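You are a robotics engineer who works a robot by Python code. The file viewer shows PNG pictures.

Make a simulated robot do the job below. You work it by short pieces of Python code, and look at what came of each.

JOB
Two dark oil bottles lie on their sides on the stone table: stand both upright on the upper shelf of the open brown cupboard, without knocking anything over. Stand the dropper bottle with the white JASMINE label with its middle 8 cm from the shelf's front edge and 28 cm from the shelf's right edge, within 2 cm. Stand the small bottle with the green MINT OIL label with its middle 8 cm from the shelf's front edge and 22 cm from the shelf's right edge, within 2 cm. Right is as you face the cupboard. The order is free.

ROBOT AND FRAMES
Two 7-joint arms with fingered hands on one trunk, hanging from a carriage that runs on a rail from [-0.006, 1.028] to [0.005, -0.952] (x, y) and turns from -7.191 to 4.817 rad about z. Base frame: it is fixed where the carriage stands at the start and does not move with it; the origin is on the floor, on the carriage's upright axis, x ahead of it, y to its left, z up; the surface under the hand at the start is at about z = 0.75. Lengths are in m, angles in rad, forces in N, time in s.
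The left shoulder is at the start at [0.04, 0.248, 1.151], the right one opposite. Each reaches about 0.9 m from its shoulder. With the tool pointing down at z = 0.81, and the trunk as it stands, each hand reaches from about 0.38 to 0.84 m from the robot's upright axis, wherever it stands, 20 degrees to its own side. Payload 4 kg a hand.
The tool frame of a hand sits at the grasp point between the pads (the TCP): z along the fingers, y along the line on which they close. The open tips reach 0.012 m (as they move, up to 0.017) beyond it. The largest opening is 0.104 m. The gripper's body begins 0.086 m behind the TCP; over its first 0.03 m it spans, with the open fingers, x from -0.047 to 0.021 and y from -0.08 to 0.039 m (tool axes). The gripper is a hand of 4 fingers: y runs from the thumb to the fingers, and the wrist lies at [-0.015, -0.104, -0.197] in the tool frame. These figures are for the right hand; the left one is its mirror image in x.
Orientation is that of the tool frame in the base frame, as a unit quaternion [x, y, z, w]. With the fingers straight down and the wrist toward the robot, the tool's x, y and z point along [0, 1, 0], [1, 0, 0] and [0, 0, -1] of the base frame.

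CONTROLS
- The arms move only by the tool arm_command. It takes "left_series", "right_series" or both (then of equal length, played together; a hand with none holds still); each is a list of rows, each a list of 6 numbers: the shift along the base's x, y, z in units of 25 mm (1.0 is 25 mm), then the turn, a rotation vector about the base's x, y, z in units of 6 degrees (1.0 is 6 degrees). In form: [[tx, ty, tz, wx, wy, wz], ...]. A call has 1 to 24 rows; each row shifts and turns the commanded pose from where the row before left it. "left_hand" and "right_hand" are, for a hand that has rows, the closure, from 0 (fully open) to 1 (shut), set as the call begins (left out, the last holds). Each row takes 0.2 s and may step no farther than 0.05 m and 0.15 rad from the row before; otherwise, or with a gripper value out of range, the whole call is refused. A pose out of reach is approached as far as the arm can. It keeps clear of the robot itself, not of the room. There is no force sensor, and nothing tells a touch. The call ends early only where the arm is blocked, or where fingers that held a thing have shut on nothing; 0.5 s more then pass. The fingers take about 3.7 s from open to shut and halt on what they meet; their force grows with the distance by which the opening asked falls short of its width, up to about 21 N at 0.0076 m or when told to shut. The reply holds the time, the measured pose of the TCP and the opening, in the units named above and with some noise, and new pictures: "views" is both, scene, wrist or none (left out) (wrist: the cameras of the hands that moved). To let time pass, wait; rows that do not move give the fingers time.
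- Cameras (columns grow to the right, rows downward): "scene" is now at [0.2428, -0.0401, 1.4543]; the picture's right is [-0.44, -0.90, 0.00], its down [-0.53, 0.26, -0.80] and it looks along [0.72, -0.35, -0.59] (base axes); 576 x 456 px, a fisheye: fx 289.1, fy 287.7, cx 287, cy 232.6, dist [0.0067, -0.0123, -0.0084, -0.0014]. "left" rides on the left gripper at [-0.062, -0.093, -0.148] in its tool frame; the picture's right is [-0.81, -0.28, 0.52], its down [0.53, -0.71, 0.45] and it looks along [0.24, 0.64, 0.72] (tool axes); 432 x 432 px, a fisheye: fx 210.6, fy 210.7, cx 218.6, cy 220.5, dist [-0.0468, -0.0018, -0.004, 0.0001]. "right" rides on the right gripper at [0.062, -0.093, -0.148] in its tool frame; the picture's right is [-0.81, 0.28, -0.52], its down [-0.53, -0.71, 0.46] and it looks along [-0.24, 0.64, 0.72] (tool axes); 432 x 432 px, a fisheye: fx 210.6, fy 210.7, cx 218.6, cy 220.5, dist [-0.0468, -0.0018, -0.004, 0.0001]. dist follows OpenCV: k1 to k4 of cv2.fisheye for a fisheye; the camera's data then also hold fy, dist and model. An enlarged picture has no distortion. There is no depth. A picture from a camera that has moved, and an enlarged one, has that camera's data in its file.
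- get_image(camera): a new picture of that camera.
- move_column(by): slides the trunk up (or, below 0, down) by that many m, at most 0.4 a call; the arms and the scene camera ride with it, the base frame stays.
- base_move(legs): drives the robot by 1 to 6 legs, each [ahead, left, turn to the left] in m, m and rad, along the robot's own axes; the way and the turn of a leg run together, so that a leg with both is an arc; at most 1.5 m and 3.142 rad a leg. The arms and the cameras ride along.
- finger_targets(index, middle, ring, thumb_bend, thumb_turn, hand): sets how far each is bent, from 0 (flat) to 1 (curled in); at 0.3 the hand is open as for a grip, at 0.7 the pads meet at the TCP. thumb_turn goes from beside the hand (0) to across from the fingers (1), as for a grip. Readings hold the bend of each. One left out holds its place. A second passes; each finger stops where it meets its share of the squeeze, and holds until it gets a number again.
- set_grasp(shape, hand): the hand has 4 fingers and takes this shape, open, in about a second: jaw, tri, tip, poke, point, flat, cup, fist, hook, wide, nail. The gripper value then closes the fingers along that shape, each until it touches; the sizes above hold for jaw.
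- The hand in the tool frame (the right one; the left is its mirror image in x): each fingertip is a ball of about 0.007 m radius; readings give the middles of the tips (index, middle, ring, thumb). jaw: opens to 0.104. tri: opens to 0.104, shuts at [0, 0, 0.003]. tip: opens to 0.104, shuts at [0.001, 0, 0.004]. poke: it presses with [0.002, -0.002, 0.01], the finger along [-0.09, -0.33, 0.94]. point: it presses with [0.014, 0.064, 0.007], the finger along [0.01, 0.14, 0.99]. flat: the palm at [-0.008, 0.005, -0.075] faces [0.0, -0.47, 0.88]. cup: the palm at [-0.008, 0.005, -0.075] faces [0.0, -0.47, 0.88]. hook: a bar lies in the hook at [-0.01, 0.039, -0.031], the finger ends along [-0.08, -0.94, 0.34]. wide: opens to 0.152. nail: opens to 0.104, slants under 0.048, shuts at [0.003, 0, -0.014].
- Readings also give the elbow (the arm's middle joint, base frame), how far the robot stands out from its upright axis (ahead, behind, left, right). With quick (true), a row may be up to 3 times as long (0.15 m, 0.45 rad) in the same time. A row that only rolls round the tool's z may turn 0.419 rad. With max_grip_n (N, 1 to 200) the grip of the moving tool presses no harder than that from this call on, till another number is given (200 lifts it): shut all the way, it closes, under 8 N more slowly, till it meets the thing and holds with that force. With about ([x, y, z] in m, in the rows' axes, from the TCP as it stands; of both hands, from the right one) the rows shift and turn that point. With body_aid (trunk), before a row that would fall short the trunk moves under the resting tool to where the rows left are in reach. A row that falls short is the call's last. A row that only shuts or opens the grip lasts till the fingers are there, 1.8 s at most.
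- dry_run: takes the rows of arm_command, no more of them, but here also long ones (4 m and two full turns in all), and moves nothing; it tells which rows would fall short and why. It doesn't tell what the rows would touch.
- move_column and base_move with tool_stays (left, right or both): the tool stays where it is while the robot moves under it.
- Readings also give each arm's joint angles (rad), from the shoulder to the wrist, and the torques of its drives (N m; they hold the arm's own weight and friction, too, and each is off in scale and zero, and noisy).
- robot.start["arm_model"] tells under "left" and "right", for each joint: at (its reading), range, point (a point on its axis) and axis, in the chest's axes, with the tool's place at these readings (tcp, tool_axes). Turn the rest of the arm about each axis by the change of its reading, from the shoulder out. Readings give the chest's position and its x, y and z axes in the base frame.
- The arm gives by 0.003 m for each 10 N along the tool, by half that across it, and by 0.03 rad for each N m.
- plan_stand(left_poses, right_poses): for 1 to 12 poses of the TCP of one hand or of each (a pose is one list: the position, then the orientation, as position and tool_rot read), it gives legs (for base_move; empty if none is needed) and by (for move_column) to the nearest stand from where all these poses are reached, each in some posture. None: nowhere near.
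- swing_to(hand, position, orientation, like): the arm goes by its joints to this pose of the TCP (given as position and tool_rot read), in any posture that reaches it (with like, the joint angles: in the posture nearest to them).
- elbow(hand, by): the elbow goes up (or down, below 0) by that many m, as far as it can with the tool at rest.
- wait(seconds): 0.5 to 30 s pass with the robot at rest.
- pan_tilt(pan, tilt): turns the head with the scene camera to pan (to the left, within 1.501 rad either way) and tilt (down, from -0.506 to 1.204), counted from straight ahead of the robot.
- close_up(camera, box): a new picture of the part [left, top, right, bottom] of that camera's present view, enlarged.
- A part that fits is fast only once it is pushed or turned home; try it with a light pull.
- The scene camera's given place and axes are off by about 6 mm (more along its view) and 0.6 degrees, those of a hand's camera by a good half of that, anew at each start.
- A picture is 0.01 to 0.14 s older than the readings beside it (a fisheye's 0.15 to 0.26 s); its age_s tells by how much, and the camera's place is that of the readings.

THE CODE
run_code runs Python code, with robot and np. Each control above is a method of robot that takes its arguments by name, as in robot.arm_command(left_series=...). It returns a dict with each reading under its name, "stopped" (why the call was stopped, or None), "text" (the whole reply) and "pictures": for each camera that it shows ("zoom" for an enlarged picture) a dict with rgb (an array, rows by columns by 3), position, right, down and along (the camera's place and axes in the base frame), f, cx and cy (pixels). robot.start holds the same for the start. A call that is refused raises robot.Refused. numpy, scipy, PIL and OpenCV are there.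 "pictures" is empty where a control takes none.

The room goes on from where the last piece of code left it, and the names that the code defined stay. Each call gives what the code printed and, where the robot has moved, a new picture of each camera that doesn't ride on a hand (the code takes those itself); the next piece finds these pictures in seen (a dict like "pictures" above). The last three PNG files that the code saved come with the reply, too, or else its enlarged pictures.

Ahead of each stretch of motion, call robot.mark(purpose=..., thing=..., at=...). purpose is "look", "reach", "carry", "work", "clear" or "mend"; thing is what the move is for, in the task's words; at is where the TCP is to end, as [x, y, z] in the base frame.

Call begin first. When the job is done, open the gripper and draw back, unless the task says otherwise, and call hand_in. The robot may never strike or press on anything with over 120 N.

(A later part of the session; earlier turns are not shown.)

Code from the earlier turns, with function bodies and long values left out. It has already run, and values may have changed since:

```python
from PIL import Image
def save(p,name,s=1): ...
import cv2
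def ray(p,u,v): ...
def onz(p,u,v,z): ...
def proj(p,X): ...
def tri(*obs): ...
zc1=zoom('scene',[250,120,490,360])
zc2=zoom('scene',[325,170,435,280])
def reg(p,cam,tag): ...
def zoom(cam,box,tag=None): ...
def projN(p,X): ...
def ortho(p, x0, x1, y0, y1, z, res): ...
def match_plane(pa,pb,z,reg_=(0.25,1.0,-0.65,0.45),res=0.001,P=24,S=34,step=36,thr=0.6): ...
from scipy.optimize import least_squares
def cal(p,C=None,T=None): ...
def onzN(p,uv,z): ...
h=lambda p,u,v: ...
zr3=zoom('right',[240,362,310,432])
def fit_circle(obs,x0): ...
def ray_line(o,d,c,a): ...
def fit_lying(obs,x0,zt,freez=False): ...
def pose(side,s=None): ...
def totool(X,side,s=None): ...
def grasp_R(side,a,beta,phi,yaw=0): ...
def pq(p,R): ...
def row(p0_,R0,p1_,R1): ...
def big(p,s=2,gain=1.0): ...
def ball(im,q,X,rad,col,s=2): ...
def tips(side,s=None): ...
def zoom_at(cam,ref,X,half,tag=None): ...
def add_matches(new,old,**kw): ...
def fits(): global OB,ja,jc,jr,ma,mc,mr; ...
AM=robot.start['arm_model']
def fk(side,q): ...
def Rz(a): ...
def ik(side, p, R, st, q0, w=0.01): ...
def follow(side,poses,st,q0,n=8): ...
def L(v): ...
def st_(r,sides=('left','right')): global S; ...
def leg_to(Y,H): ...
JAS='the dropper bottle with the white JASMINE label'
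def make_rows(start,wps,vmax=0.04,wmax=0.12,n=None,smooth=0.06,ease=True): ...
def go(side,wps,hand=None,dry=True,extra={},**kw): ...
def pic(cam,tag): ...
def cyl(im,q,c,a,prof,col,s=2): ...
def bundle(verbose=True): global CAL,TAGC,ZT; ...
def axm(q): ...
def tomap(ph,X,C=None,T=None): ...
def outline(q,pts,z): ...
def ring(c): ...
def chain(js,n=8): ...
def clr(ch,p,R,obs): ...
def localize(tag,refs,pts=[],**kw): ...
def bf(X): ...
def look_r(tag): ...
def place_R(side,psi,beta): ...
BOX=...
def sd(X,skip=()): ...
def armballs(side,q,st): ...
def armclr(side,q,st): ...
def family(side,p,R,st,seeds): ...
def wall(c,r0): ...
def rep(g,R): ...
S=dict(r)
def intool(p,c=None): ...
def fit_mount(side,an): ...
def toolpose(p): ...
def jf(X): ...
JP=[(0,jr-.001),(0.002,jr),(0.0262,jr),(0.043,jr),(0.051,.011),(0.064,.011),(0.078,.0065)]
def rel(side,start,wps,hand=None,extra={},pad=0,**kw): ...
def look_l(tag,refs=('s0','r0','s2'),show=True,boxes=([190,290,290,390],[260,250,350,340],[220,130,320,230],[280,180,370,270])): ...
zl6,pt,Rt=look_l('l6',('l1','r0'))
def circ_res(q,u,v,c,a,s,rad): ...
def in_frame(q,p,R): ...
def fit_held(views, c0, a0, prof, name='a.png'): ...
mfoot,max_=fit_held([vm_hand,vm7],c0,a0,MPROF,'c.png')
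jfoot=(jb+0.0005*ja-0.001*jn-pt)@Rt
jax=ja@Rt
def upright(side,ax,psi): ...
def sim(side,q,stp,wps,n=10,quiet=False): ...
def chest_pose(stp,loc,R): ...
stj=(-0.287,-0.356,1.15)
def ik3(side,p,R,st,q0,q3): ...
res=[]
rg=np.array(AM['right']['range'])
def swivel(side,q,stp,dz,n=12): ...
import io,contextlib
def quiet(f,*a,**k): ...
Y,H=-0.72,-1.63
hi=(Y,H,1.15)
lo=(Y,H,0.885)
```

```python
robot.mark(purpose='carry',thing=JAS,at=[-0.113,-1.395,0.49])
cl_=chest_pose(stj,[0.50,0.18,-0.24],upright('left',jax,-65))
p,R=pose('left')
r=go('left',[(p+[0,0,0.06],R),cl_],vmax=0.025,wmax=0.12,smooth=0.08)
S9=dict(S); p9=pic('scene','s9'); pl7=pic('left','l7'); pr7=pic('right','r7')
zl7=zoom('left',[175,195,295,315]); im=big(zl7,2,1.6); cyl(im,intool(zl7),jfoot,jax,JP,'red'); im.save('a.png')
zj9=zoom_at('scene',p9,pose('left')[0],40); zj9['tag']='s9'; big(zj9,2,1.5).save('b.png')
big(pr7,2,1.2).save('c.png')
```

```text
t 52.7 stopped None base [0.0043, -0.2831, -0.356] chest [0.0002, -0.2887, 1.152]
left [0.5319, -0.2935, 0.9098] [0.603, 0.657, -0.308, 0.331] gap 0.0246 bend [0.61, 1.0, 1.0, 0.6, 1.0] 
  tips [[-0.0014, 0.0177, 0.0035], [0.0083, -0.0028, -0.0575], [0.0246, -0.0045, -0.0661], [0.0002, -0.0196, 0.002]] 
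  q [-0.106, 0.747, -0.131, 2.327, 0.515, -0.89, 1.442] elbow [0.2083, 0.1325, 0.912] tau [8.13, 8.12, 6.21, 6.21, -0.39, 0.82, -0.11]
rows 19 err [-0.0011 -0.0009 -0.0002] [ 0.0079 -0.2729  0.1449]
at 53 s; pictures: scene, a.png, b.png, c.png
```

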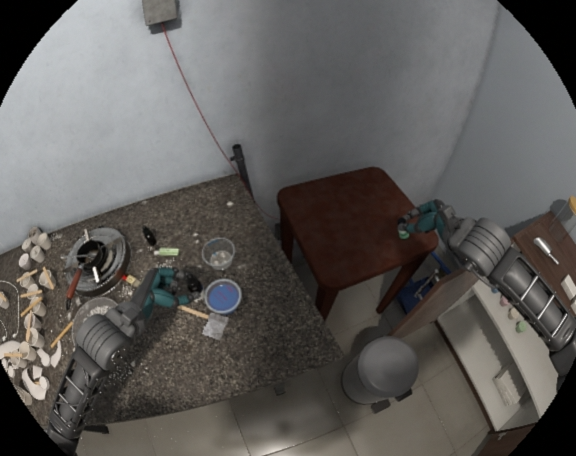

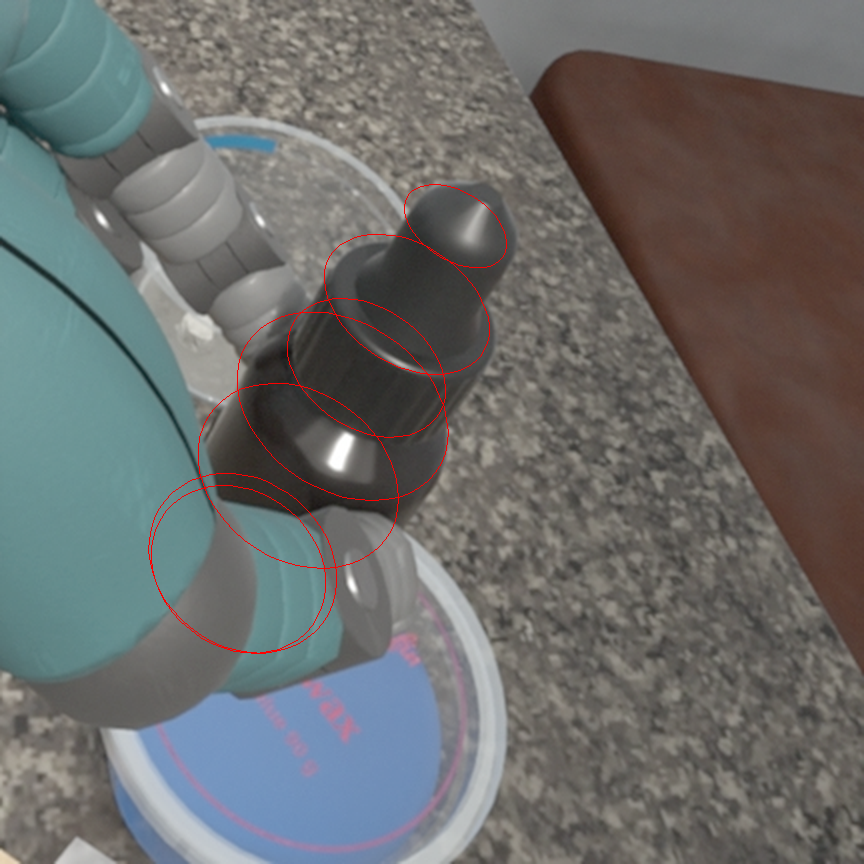

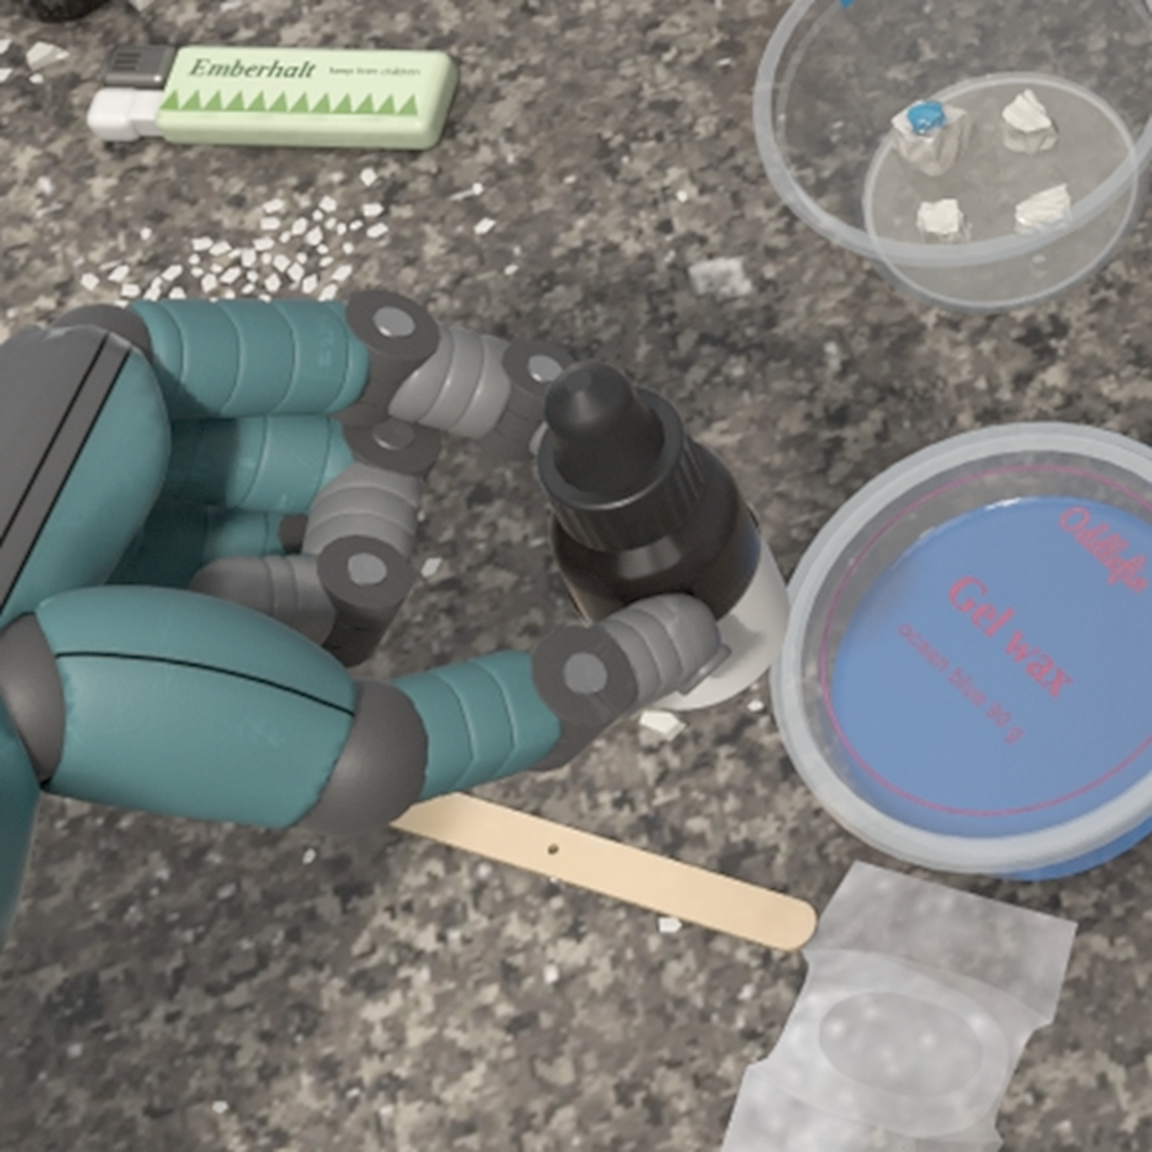

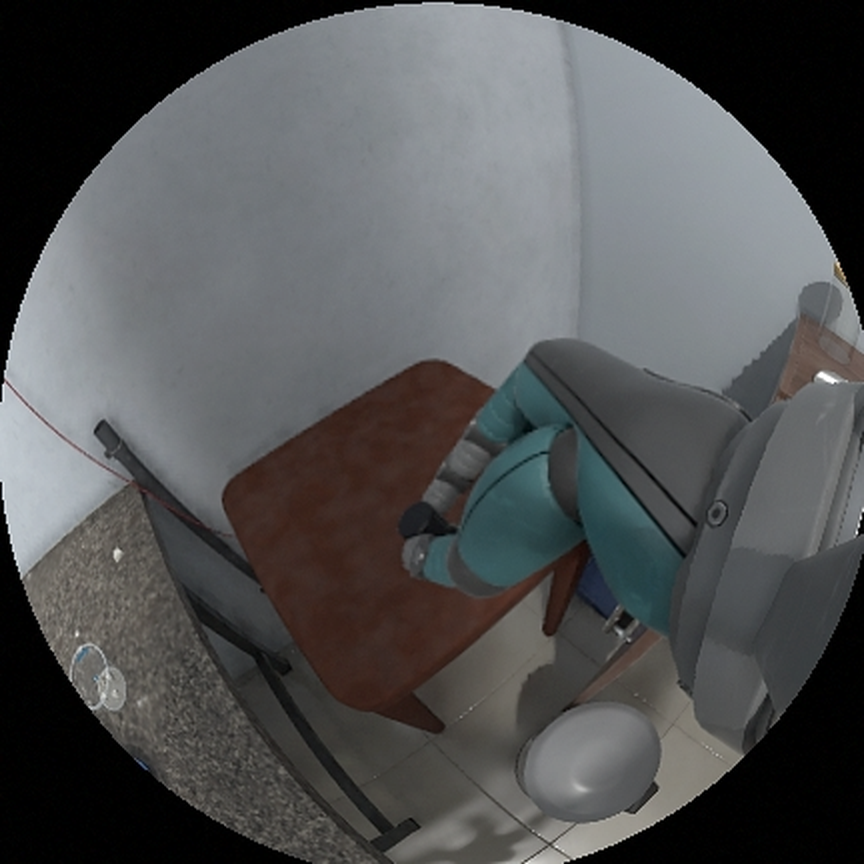

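```python
zc9=zoom('scene',[385,250,575,440]); zc9['tag']='s9'
r=robot.elbow(hand='right',by=-0.19); st_(r,['right'])
r=robot.base_move(legs=[leg_to(-0.72,-1.63)]); st_(r)
p10=r['pictures']['scene']; p10['cam']='scene'; p10['tag']='s10'; S10=dict(S); big(p10,2,1.2).save('a.png')
```

```text
t 54.7 stopped None base [0.0043, -0.283, -0.356] chest [0.0019, -0.2876, 1.1503]
right [0.4902, -0.7602, 0.9704] [0.897, 0.279, 0.328, -0.1] gap 0.0148 bend [0.64, 0.99, 1.0, 0.64, 1.0] 
  tips [[0.0012, 0.0146, 0.0039], [-0.0081, -0.003, -0.0559], [-0.025, -0.0055, -0.0627], [-0.0001, -0.0147, 0.0029]] 
  q [0.417, 0.431, -0.049, 1.963, -2.709, 1.401, -2.063] elbow [0.0408, -0.7128, 0.8934] tau [16.27, 5.31, 3.03, 5.96, -0.07, -0.79, -0.03]
t 63.3 stopped None base [0.0058, -0.7185, -1.629] chest [0.0042, -0.7208, 1.1511]
left [0.1572, -1.2291, 0.909] [0.875, 0.172, -0.444, 0.084] gap 0.0246 bend [0.61, 1.0, 1.0, 0.61, 1.0] 
  tips [[0.0, 0.018, 0.0034], [0.0077, -0.0026, -0.0591], [0.0246, -0.0045, -0.0661], [0.0009, -0.0207, 0.0028]] 
  q [-0.105, 0.747, -0.133, 2.327, 0.515, -0.892, 1.442] elbow [0.4692, -0.7947, 0.9078] tau [8.17, 7.36, 6.0, 6.39, -0.47, 0.89, -0.07]
right [-0.3017, -1.3306, 0.971] [0.888, -0.305, 0.323, 0.115] gap 0.0139 bend [0.65, 1.0, 1.0, 0.65, 1.0] 
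  tips [[0.0007, 0.0132, 0.0039], [-0.0076, -0.0023, -0.0569], [-0.0247, -0.0047, -0.0639], [0.0011, -0.0156, 0.0029]] 
  q [0.417, 0.435, -0.052, 1.962, -2.709, 1.4, -2.059] elbow [-0.3919, -0.885, 0.8942] tau [16.06, 4.73, 3.2, 5.45, -0.01, -0.81, -0.12]
at 63 s; pictures: scene, a.png
```

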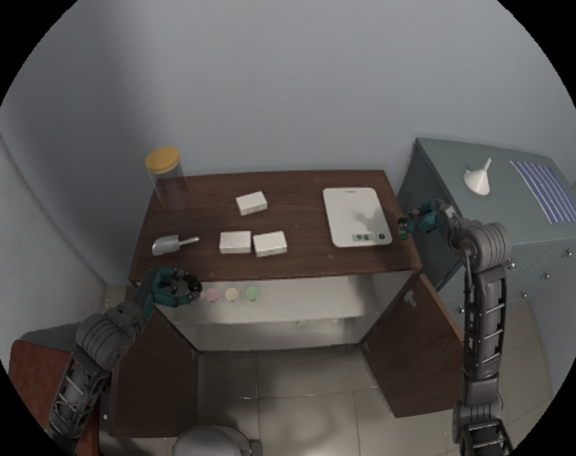

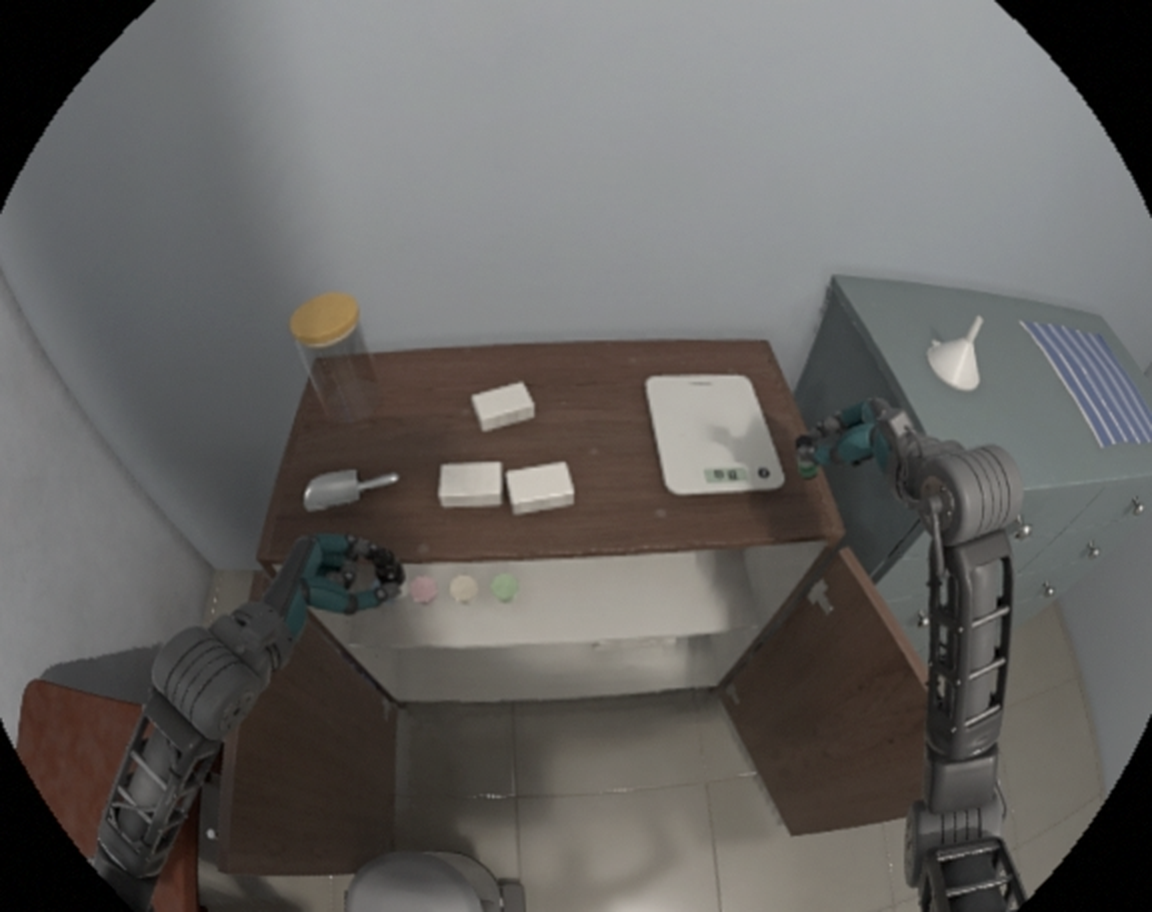

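```python
zc10=zoom('scene',[310,225,430,345]); zc10['tag']='s10'; big(zc10,2,1.5).save('a.png')
zc11=zoom('scene',[165,225,305,365]); zc11['tag']='s10'; big(zc11,2,1.5).save('b.png')
big(zc9,2,1.5).save('c.png')
print('top FR',tri(h(p10,843,530),h(zc2,1084,297)),'top FL',tri(h(p10,257,556),h(zc1,97,350),h(zr3,578,712)))
print('shelf FR',tri(h(p10,757,622),h(zc2,835,811)))
print('door bottoms',onz(*h(p10,792,835),0.08),'left door top',onz(*h(p10,232,872),0.8),onz(*h(p10,220,870),0.8))
```

```text
top FR (array([-0.4183, -1.3203,  0.7927]), [0.0021, 0.0021]) top FL (array([ 0.3849, -1.313 ,  0.7969]), [0.0019, 0.0041, 0.0024])
shelf FR (array([-0.3991, -1.3348,  0.4353]), [0.004, 0.004])
door bottoms [-0.5238 -0.9124  0.08  ] left door top [ 0.361  -0.8957  0.8   ] [ 0.3779 -0.8942  0.8   ]
at 64 s; pictures: a.png, b.png, c.png
```

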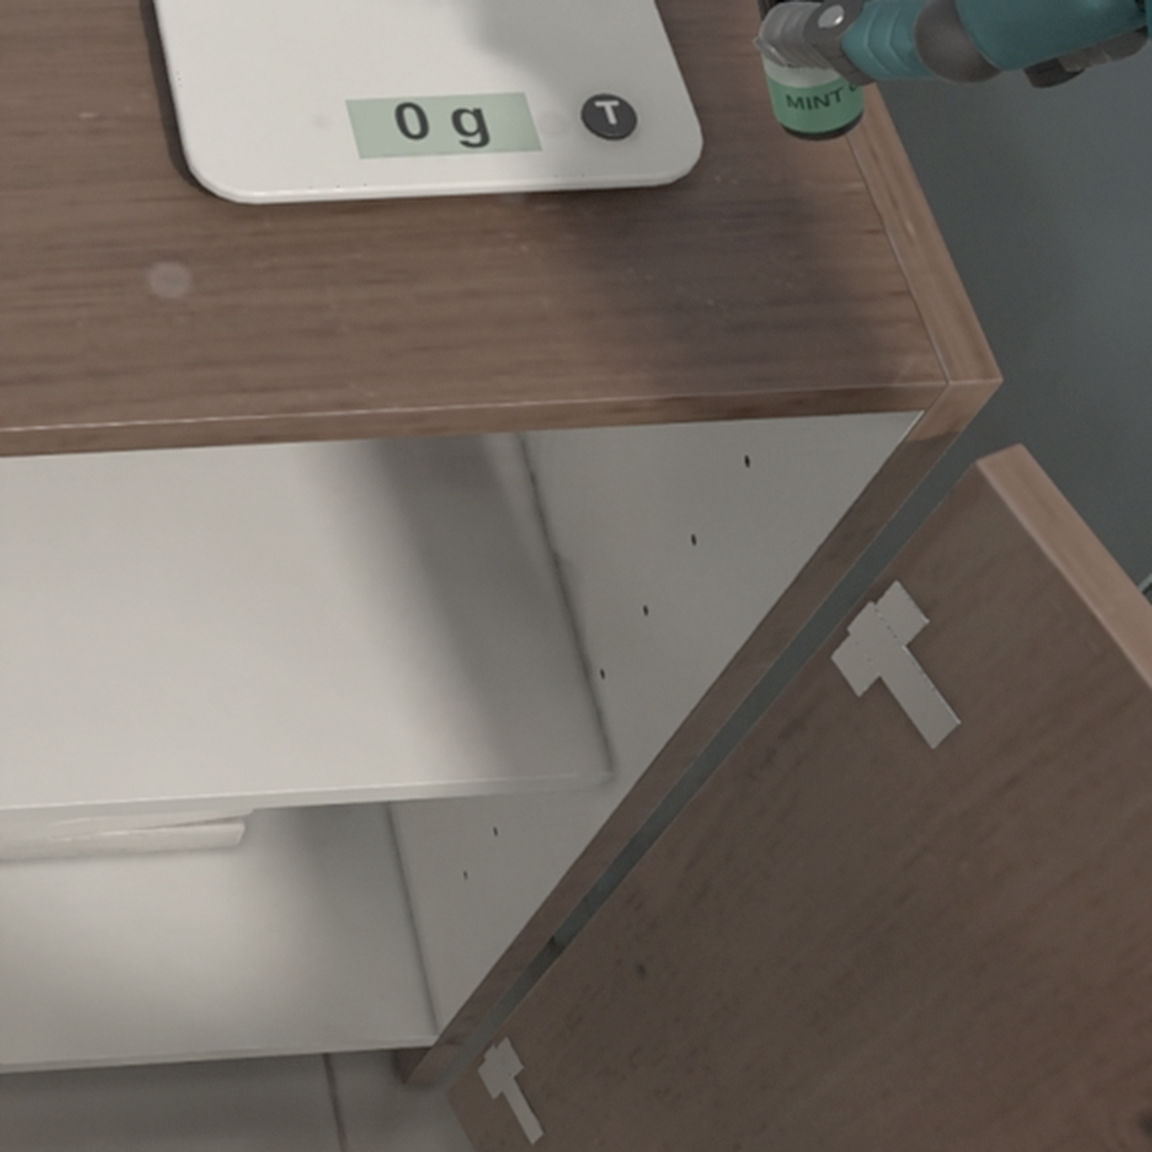

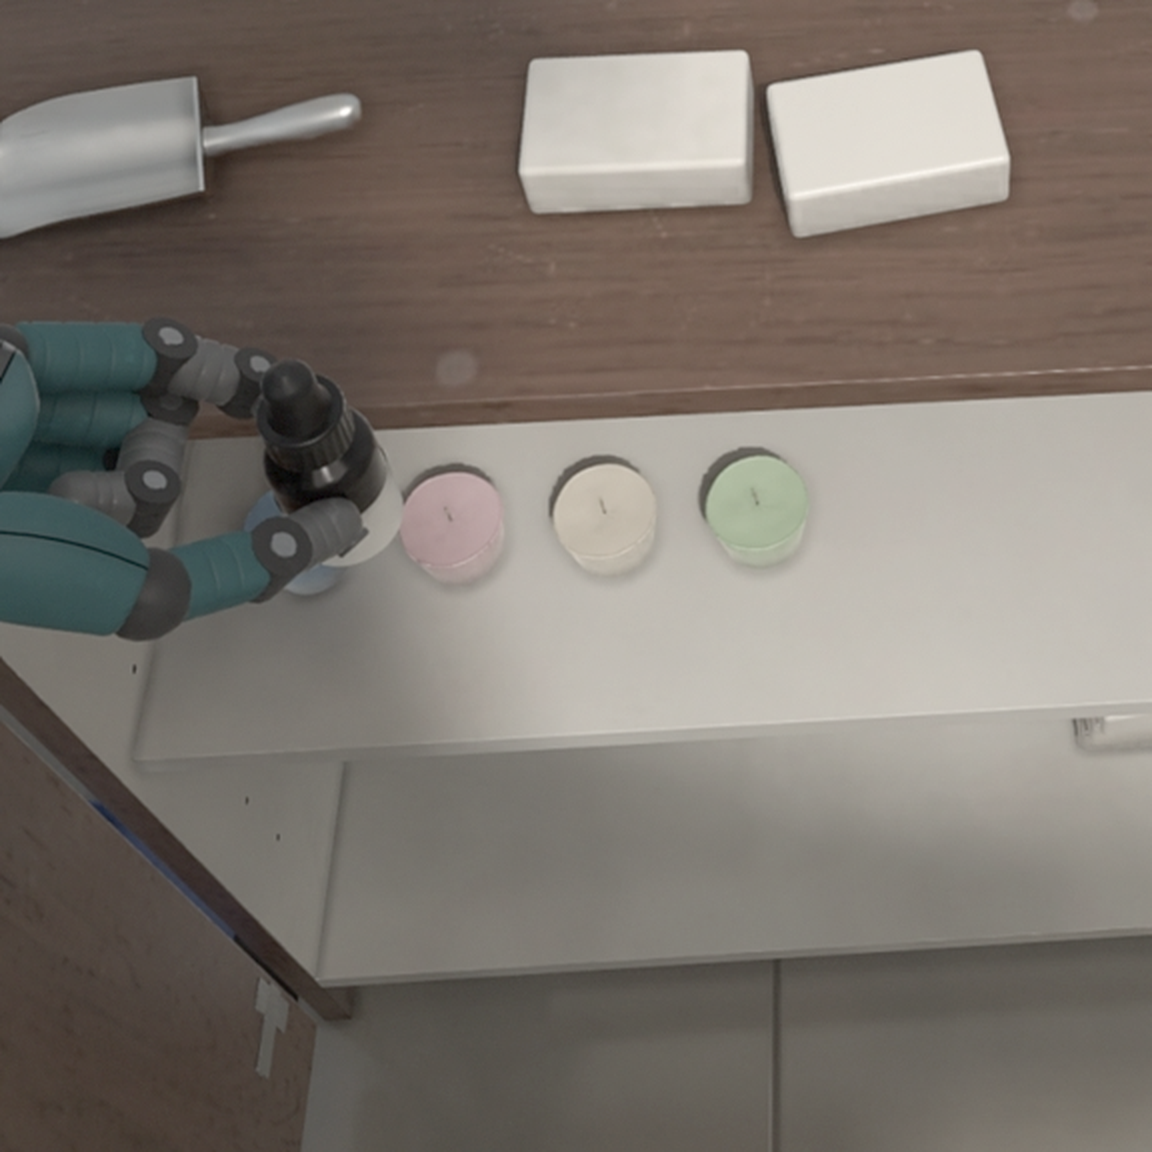

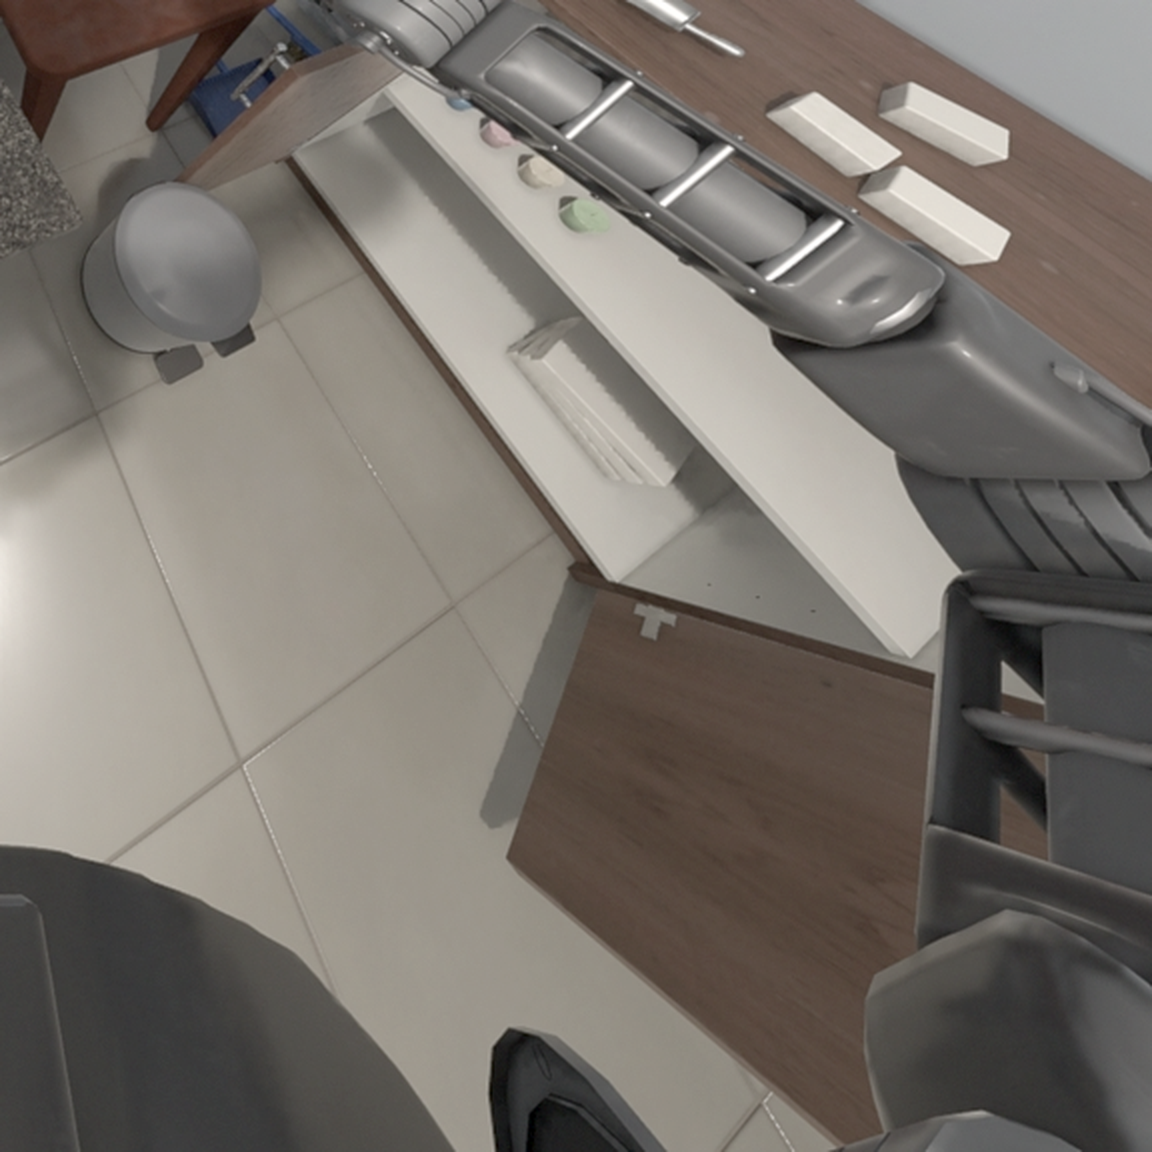

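```python
CP={'topFR':[(zc10,1002,380),(zc2,1084,297)],'topFRi':[(zc10,946,383),(zc2,1049,295)],'shelfFR':[(zc10,612,774),(zc2,835,811),(zc9,909,656)],
'h1':[(zc10,747,461),(zc2,932,475)],'h2':[(zc10,694,539),(zc2,897,570)],'h3':[(zc10,646,610),(zc2,863,660)],'h4':[(zc10,602,674),(zc2,831,746)],
'h5':[(zc10,496,831),(zc2,772,904),(zc9,813,610)],'h6':[(zc10,465,875),(zc2,744,978),(zc9,758,597)],'T':[(zc10,608,115),(zc2,835,160)],'spot':[(zc10,168,280),(zc2,548,214)],
'botFR':[(zc10,437,1038),(zc9,618,582)],'shelfFL':[(zc11,134,761),(zc9,389,89)],'green':[(zc11,757,503),(zc2,40,600)],'botFL':[(zc11,319,982),(zc9,294,154)]}
for k,ob in CP.items(): print(k,tri(*[h(*o) for o in ob]))
hi=(-0.7205,-1.629,1.151); lo=(-0.7205,-1.629,0.883)
for ll in ([0.46,0.06,-0.33],[0.45,0.04,-0.35]):
    rl=[chest_pose(hi,[0.46,0.14,-0.30],upright('left',jax,-63)),chest_pose(hi,ll,upright('left',jax,-55))]
    ql=sim('left',S['left_joint angles'],hi,rl); print(min(armclr('left',ql,(hi[0],hi[1],z)) for z in np.linspace(1.15,0.883,6)))
    sim('left',ql,lo,[(np.array([-0.118,-1.41,0.475]),upright('left',jax,-148))])
rr=[chest_pose(hi,[0.54,-0.21,-0.22],place_R('right',60,38)),chest_pose(hi,[0.51,-0.15,-0.335],upright('right',max_,66))]
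qr=sim('right',S['right_joint angles'],hi,rr); print(min(armclr('right',qr,(hi[0],hi[1],z)) for z in np.linspace(1.15,0.883,6)))
sim('right',qr,lo,[(np.array([-0.178,-1.41,0.485]),upright('right',max_,-28))])
```

```text
topFR (array([-0.4145, -1.3101,  0.7986]), [0.0009, 0.0009])
topFRi (array([-0.3974, -1.3102,  0.7982]), [0.0014, 0.0014])
shelfFR (array([-0.3949, -1.3213,  0.4474]), [0.0008, 0.0019, 0.0015])
h1 (array([-0.3963, -1.3592,  0.6576]), [0.0013, 0.0013])
h2 (array([-0.3968, -1.3595,  0.5933]), [0.0014, 0.0014])
h3 (array([-0.3966, -1.3591,  0.5295]), [0.0013, 0.0013])
h4 (array([-0.3965, -1.3589,  0.4651]), [0.0016, 0.0016])
h5 (array([-0.3731, -1.3247,  0.3715]), [0.0098, 0.0093, 0.0041])
h6 (array([-0.3742, -1.3261,  0.3076]), [0.0099, 0.0088, 0.004])
T (array([-0.3095, -1.4035,  0.8188]), [0.0014, 0.0014])
spot (array([-0.16  , -1.3594,  0.7994]), [0.0013, 0.0013])
botFR (array([-0.392 , -1.3057,  0.1053]), [0.0004, 0.0004])
shelfFL (array([ 0.3635, -1.3156,  0.4519]), [0.0013, 0.0013])
green (array([ 0.0704, -1.4165,  0.4838]), [0.0014, 0.0014])
botFL (array([ 0.365 , -1.3045,  0.0937]), [0.0013, 0.0013])
   l [-0.25  0.61 -0.26  2.35  0.21 -0.83  1.51] err 0.0 clr (0.048, 'lw') q6 0.83 marg 0.16 elb [ 0.43 -0.75  0.88] J6 [ 0.23 -1.03  0.96]
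   l [-0.25  0.26 -0.47  2.26 -0.28 -0.91  1.58] err 0.0 clr (0.04, 'lw') q6 0.84 marg 0.17 elb [ 0.32 -0.73  0.84] J6 [ 0.13 -1.01  0.93]
(0.071, 'lw')
   l [ 0.48 -0.19 -0.51  1.05 -0.46 -0.58  1.79] err 0.0 clr (0.017, 'shelf') q6 0.58 marg 0.21 elb [ 0.16 -0.94  0.62] J6 [-0.03 -1.23  0.58]
   l [-0.25  0.61 -0.26  2.35  0.21 -0.83  1.51] err 0.0 clr (0.048, 'lw') q6 0.83 marg 0.16 elb [ 0.43 -0.75  0.88] J6 [ 0.23 -1.03  0.96]
   l [-0.29  0.2  -0.51  2.21 -0.37 -0.85  1.6 ] err 0.0 clr (0.041, 'lw') q6 0.84 marg 0.17 elb [ 0.3  -0.71  0.84] J6 [ 0.11 -1.    0.91]
(0.075, 'table')
   l [ 0.48 -0.2  -0.48  1.05 -0.47 -0.57  1.77] err 0.0 clr (0.017, 'shelf') q6 0.57 marg 0.2 elb [ 0.16 -0.94  0.62] J6 [-0.03 -1.23  0.58]
   r [ 0.02  0.36  0.02  2.25 -2.66  1.17 -2.03] err 0.0 clr (0.086, 'rd') q6 1.17 marg 0.16 elb [-0.36 -0.78  0.85] J6 [-0.32 -1.07  1.04]
   r [-0.24  0.31 -0.08  2.05 -2.4   0.6  -2.27] err 0.0 clr (0.077, 'top') q6 0.6 marg 0.21 elb [-0.34 -0.7   0.84] J6 [-0.3  -1.04  0.88]
(0.073, 'top')
   r [ 0.37  0.24 -0.28  1.22 -2.06  0.41 -2.61] err 0.0 clr (0.012, 'shelf') q6 0.41 marg 0.4 elb [-0.32 -0.88  0.6 ] J6 [-0.3  -1.23  0.55]
at 64 s; pictures: none, as the robot has not moved
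```

```python
BOX['shelf']=([-0.4,-1.7,0.43],[0.37,-1.318,0.449])
rl=[chest_pose(hi,[0.46,0.14,-0.30],upright('left',jax,-63)),chest_pose(hi,[0.46,0.05,-0.34],upright('left',jax,-55))]
rowsL,_=make_rows(pose('left'),rl,n=12,smooth=0.15); rowsR,_=make_rows(pose('right'),rr,n=12,smooth=0.15)
o=robot.dry_run(left_series=rowsL,right_series=rowsR); print(o['text'][:200])
if 'every row is in reach' in o['text']:
    r=robot.arm_command(left_series=rowsL,right_series=rowsR); st_(r)
    cl=[min(armclr(s,S[s+'_joint angles'],(hi[0],hi[1],z)) for z in np.linspace(1.15,0.883,8)) for s in ('left','right')]; print(cl,S['trunk travel left (down, up)'])
    if min(cl)[0]>0.04 and r['stopped'] is None:
        r=robot.move_column(by=-0.266); st_(r)
p11=pic('scene','s11'); pl11=pic('left','l11'); pr11=pic('right','r11'); S11=dict(S)
big(p11,2,1.2).save('a.png'); big(pl11,2,1.2).save('b.png'); big(pr11,2,1.2).save('c.png')
```

```text
every row is in reach
left fingertips at the last pose, as now bent (base frame): [[0.035, -1.2, 0.809], [0.072, -1.154, 0.84], [0.084, -1.144, 0.83], [0.015, -1.167, 0.81]]
right fingertips at the la
t 66.4 stopped None base [0.0058, -0.7187, -1.629] chest [0.0045, -0.7206, 1.1515]
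left [0.0273, -1.182, 0.811] [0.859, 0.244, -0.435, 0.118] gap 0.0246 bend [0.61, 1.0, 1.0, 0.6, 1.0] 
  tips [[0.0, 0.018, 0.0034], [0.0077, -0.0026, -0.0591], [0.0246, -0.0045, -0.0661], [0.0001, -0.0201, 0.0027]] 
  q [-0.267, 0.215, -0.478, 2.232, -0.304, -0.883, 1.56] elbow [0.3065, -0.7204, 0.8326] tau [5.45, 0.85, 1.45, 8.58, -0.51, 0.98, -0.1]
right [-0.1741, -1.2199, 0.8146] [0.807, -0.209, 0.54, 0.115] gap 0.0135 bend [0.64, 0.99, 1.0, 0.65, 1.0] 
  tips [[0.0014, 0.0137, 0.0041], [-0.0076, -0.0023, -0.0569], [-0.0247, -0.0047, -0.0639], [0.0011, -0.0156, 0.004]] 
  q [-0.251, 0.298, -0.073, 2.056, -2.405, 0.6, -2.269] elbow [-0.3355, -0.6952, 0.8414] tau [7.33, 2.05, 2.06, 8.1, 0.25, -0.8, -0.06]
[(0.083, 'table'), (0.076, 'top')] [-0.273, 0.49]
t 70.3 stopped None base [0.0058, -0.7187, -1.629] chest [0.004, -0.7214, 0.8846]
left [0.0294, -1.1827, 0.5458] [0.859, 0.244, -0.435, 0.118] gap 0.0246 bend [0.61, 1.0, 1.0, 0.6, 1.0] 
  tips [[0.0, 0.018, 0.0034], [0.0077, -0.0026, -0.0591], [0.0246, -0.0045, -0.0661], [0.0001, -0.0201, 0.0027]] 
  q [-0.267, 0.213, -0.478, 2.232, -0.302, -0.883, 1.559] elbow [0.3075, -0.7209, 0.5697] tau [4.5, -0.01, 1.3, 8.53, -0.6, 0.97, -0.03]
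right [-0.1736, -1.2204, 0.5505] [0.807, -0.209, 0.54, 0.115] gap 0.0135 bend [0.64, 0.99, 1.0, 0.65, 1.0] 
  tips [[0.0014, 0.0137, 0.0041], [-0.0076, -0.0023, -0.0569], [-0.0247, -0.0047, -0.0639], [0.0011, -0.0156, 0.004]] 
  q [-0.25, 0.295, -0.072, 2.059, -2.409, 0.606, -2.267] elbow [-0.3345, -0.6935, 0.5773] tau [7.67, 2.94, 1.63, 7.57, 0.38, -0.99, -0.12]
at 70 s; pictures: scene, a.png, b.png, c.png
```

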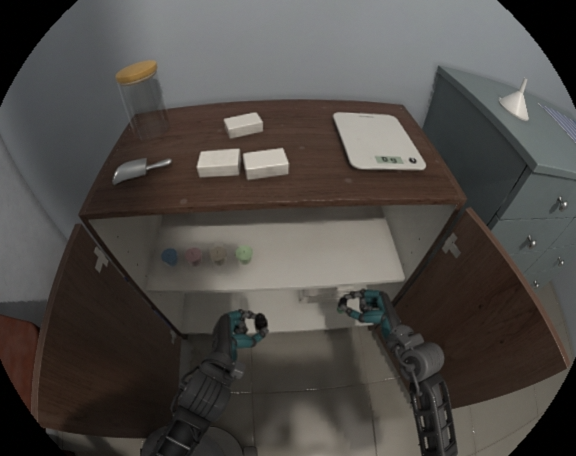

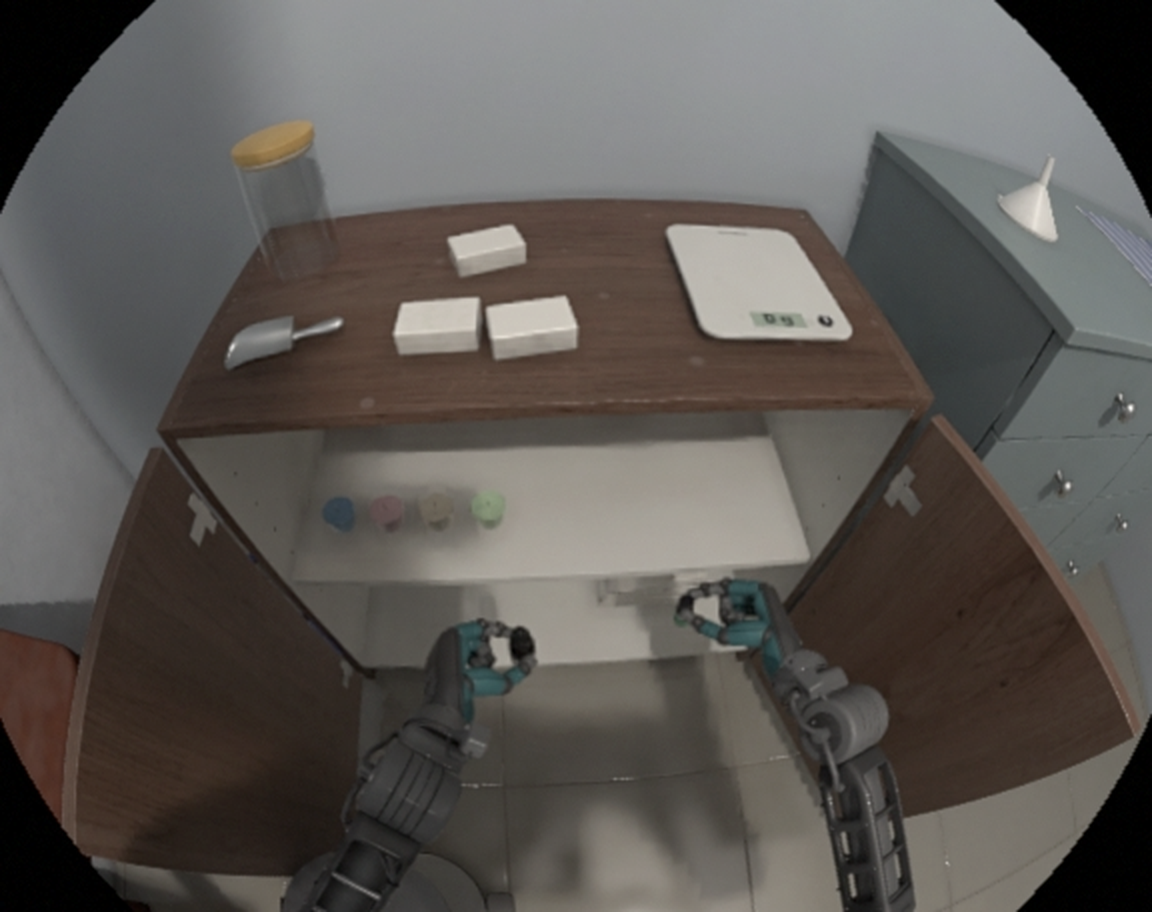

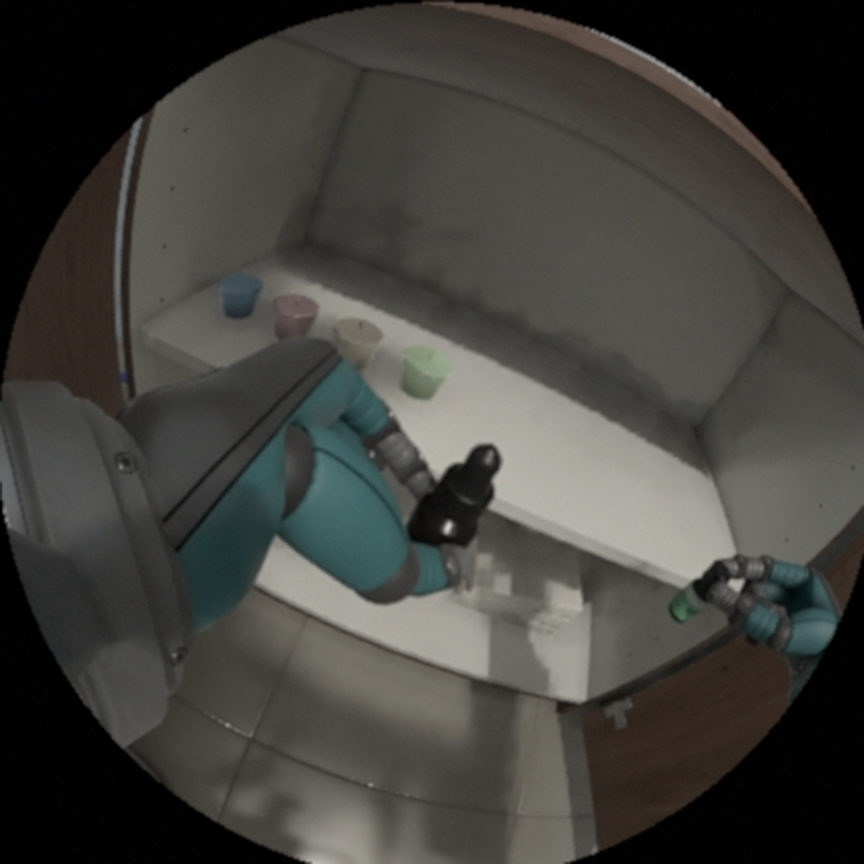

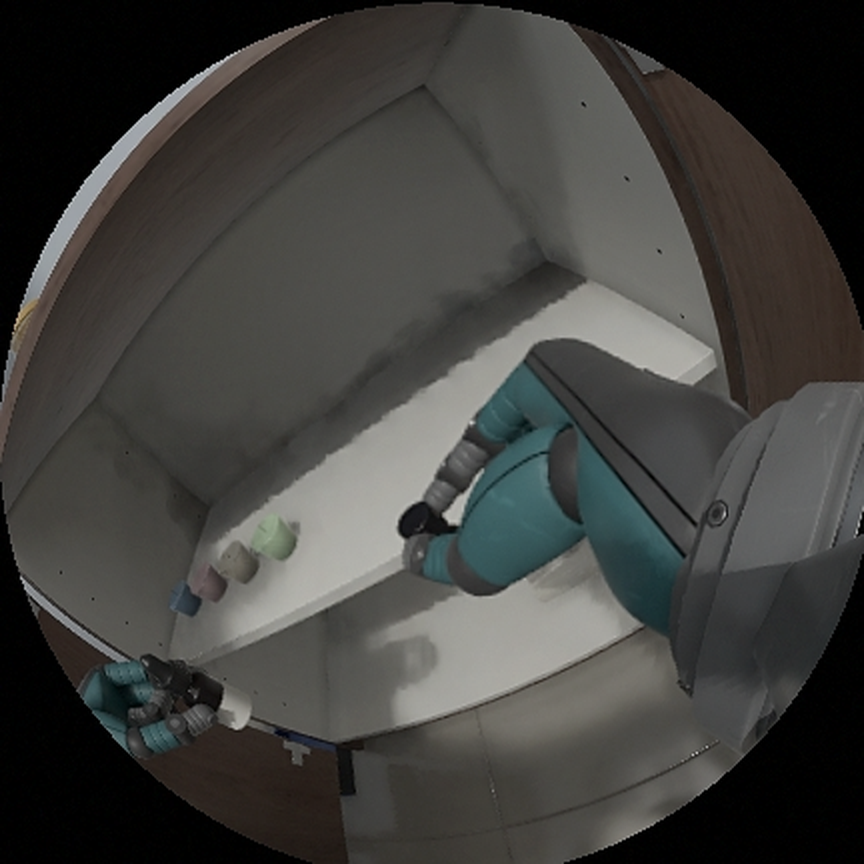

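```python
def zt(cam,ref,X,half,tag):
    z=zoom_at(cam,ref,X,half); z['tag']=tag; return z
def sheet(ps,name,gain=1.5,cols=2,stretch=False):
    ims=[]
    for p in ps:
        if isinstance(p,dict):
            if stretch:
                a=np.asarray(p['rgb']).astype(float); lo_,hi_=np.percentile(a,[3,99.7]); p=dict(p,rgb=np.clip((a-lo_)/(hi_-lo_),0,1)*255)
            p=big(p,2,gain)
        ims.append(p)
    w=max(i.width for i in ims); W=Image.new('RGB',(w*cols,w*((len(ims)+cols-1)//cols)))
    for i,im in enumerate(ims): W.paste(im,((i%cols)*w,(i//cols)*w))
    W.save(name)
FR=np.array([-0.396,-1.321,0.448]); FL=np.array([0.364,-1.316,0.449])
sR=zt('scene',p11,FR+[0,-0.02,0.06],50,'s11'); sL=zt('scene',p11,FL+[0,-0.02,0.06],50,'s11')
rR=zt('right',pr11,FR+[0,-0.03,0.04],45,'r11'); rL=zt('right',pr11,FL+[0,-0.05,0.05],45,'r11')
lR=zt('left',pl11,FR+[0,-0.1,0.06],50,'l11'); lL=zt('left',pl11,FL+[0,-0.04,0.04],50,'l11')
rJ=zt('right',pr11,pose('left')[0],40,'r11'); lM=zt('left',pl11,pose('right')[0]-[0,0,.015],30,'l11')
rM=zoom('right',[175,220,265,310]); lJ=zoom('left',[175,195,295,315]); rM['tag']='r11'; lJ['tag']='l11'
sheet([sR,sL],'a.png',0.9,stretch=True); sheet([rR,rL,lR,lL],'b.png',1.1,stretch=True); sheet([rJ,lM,rM,lJ],'c.png',1.7)
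```

```text
at 70 s; pictures: b.png, c.png
```

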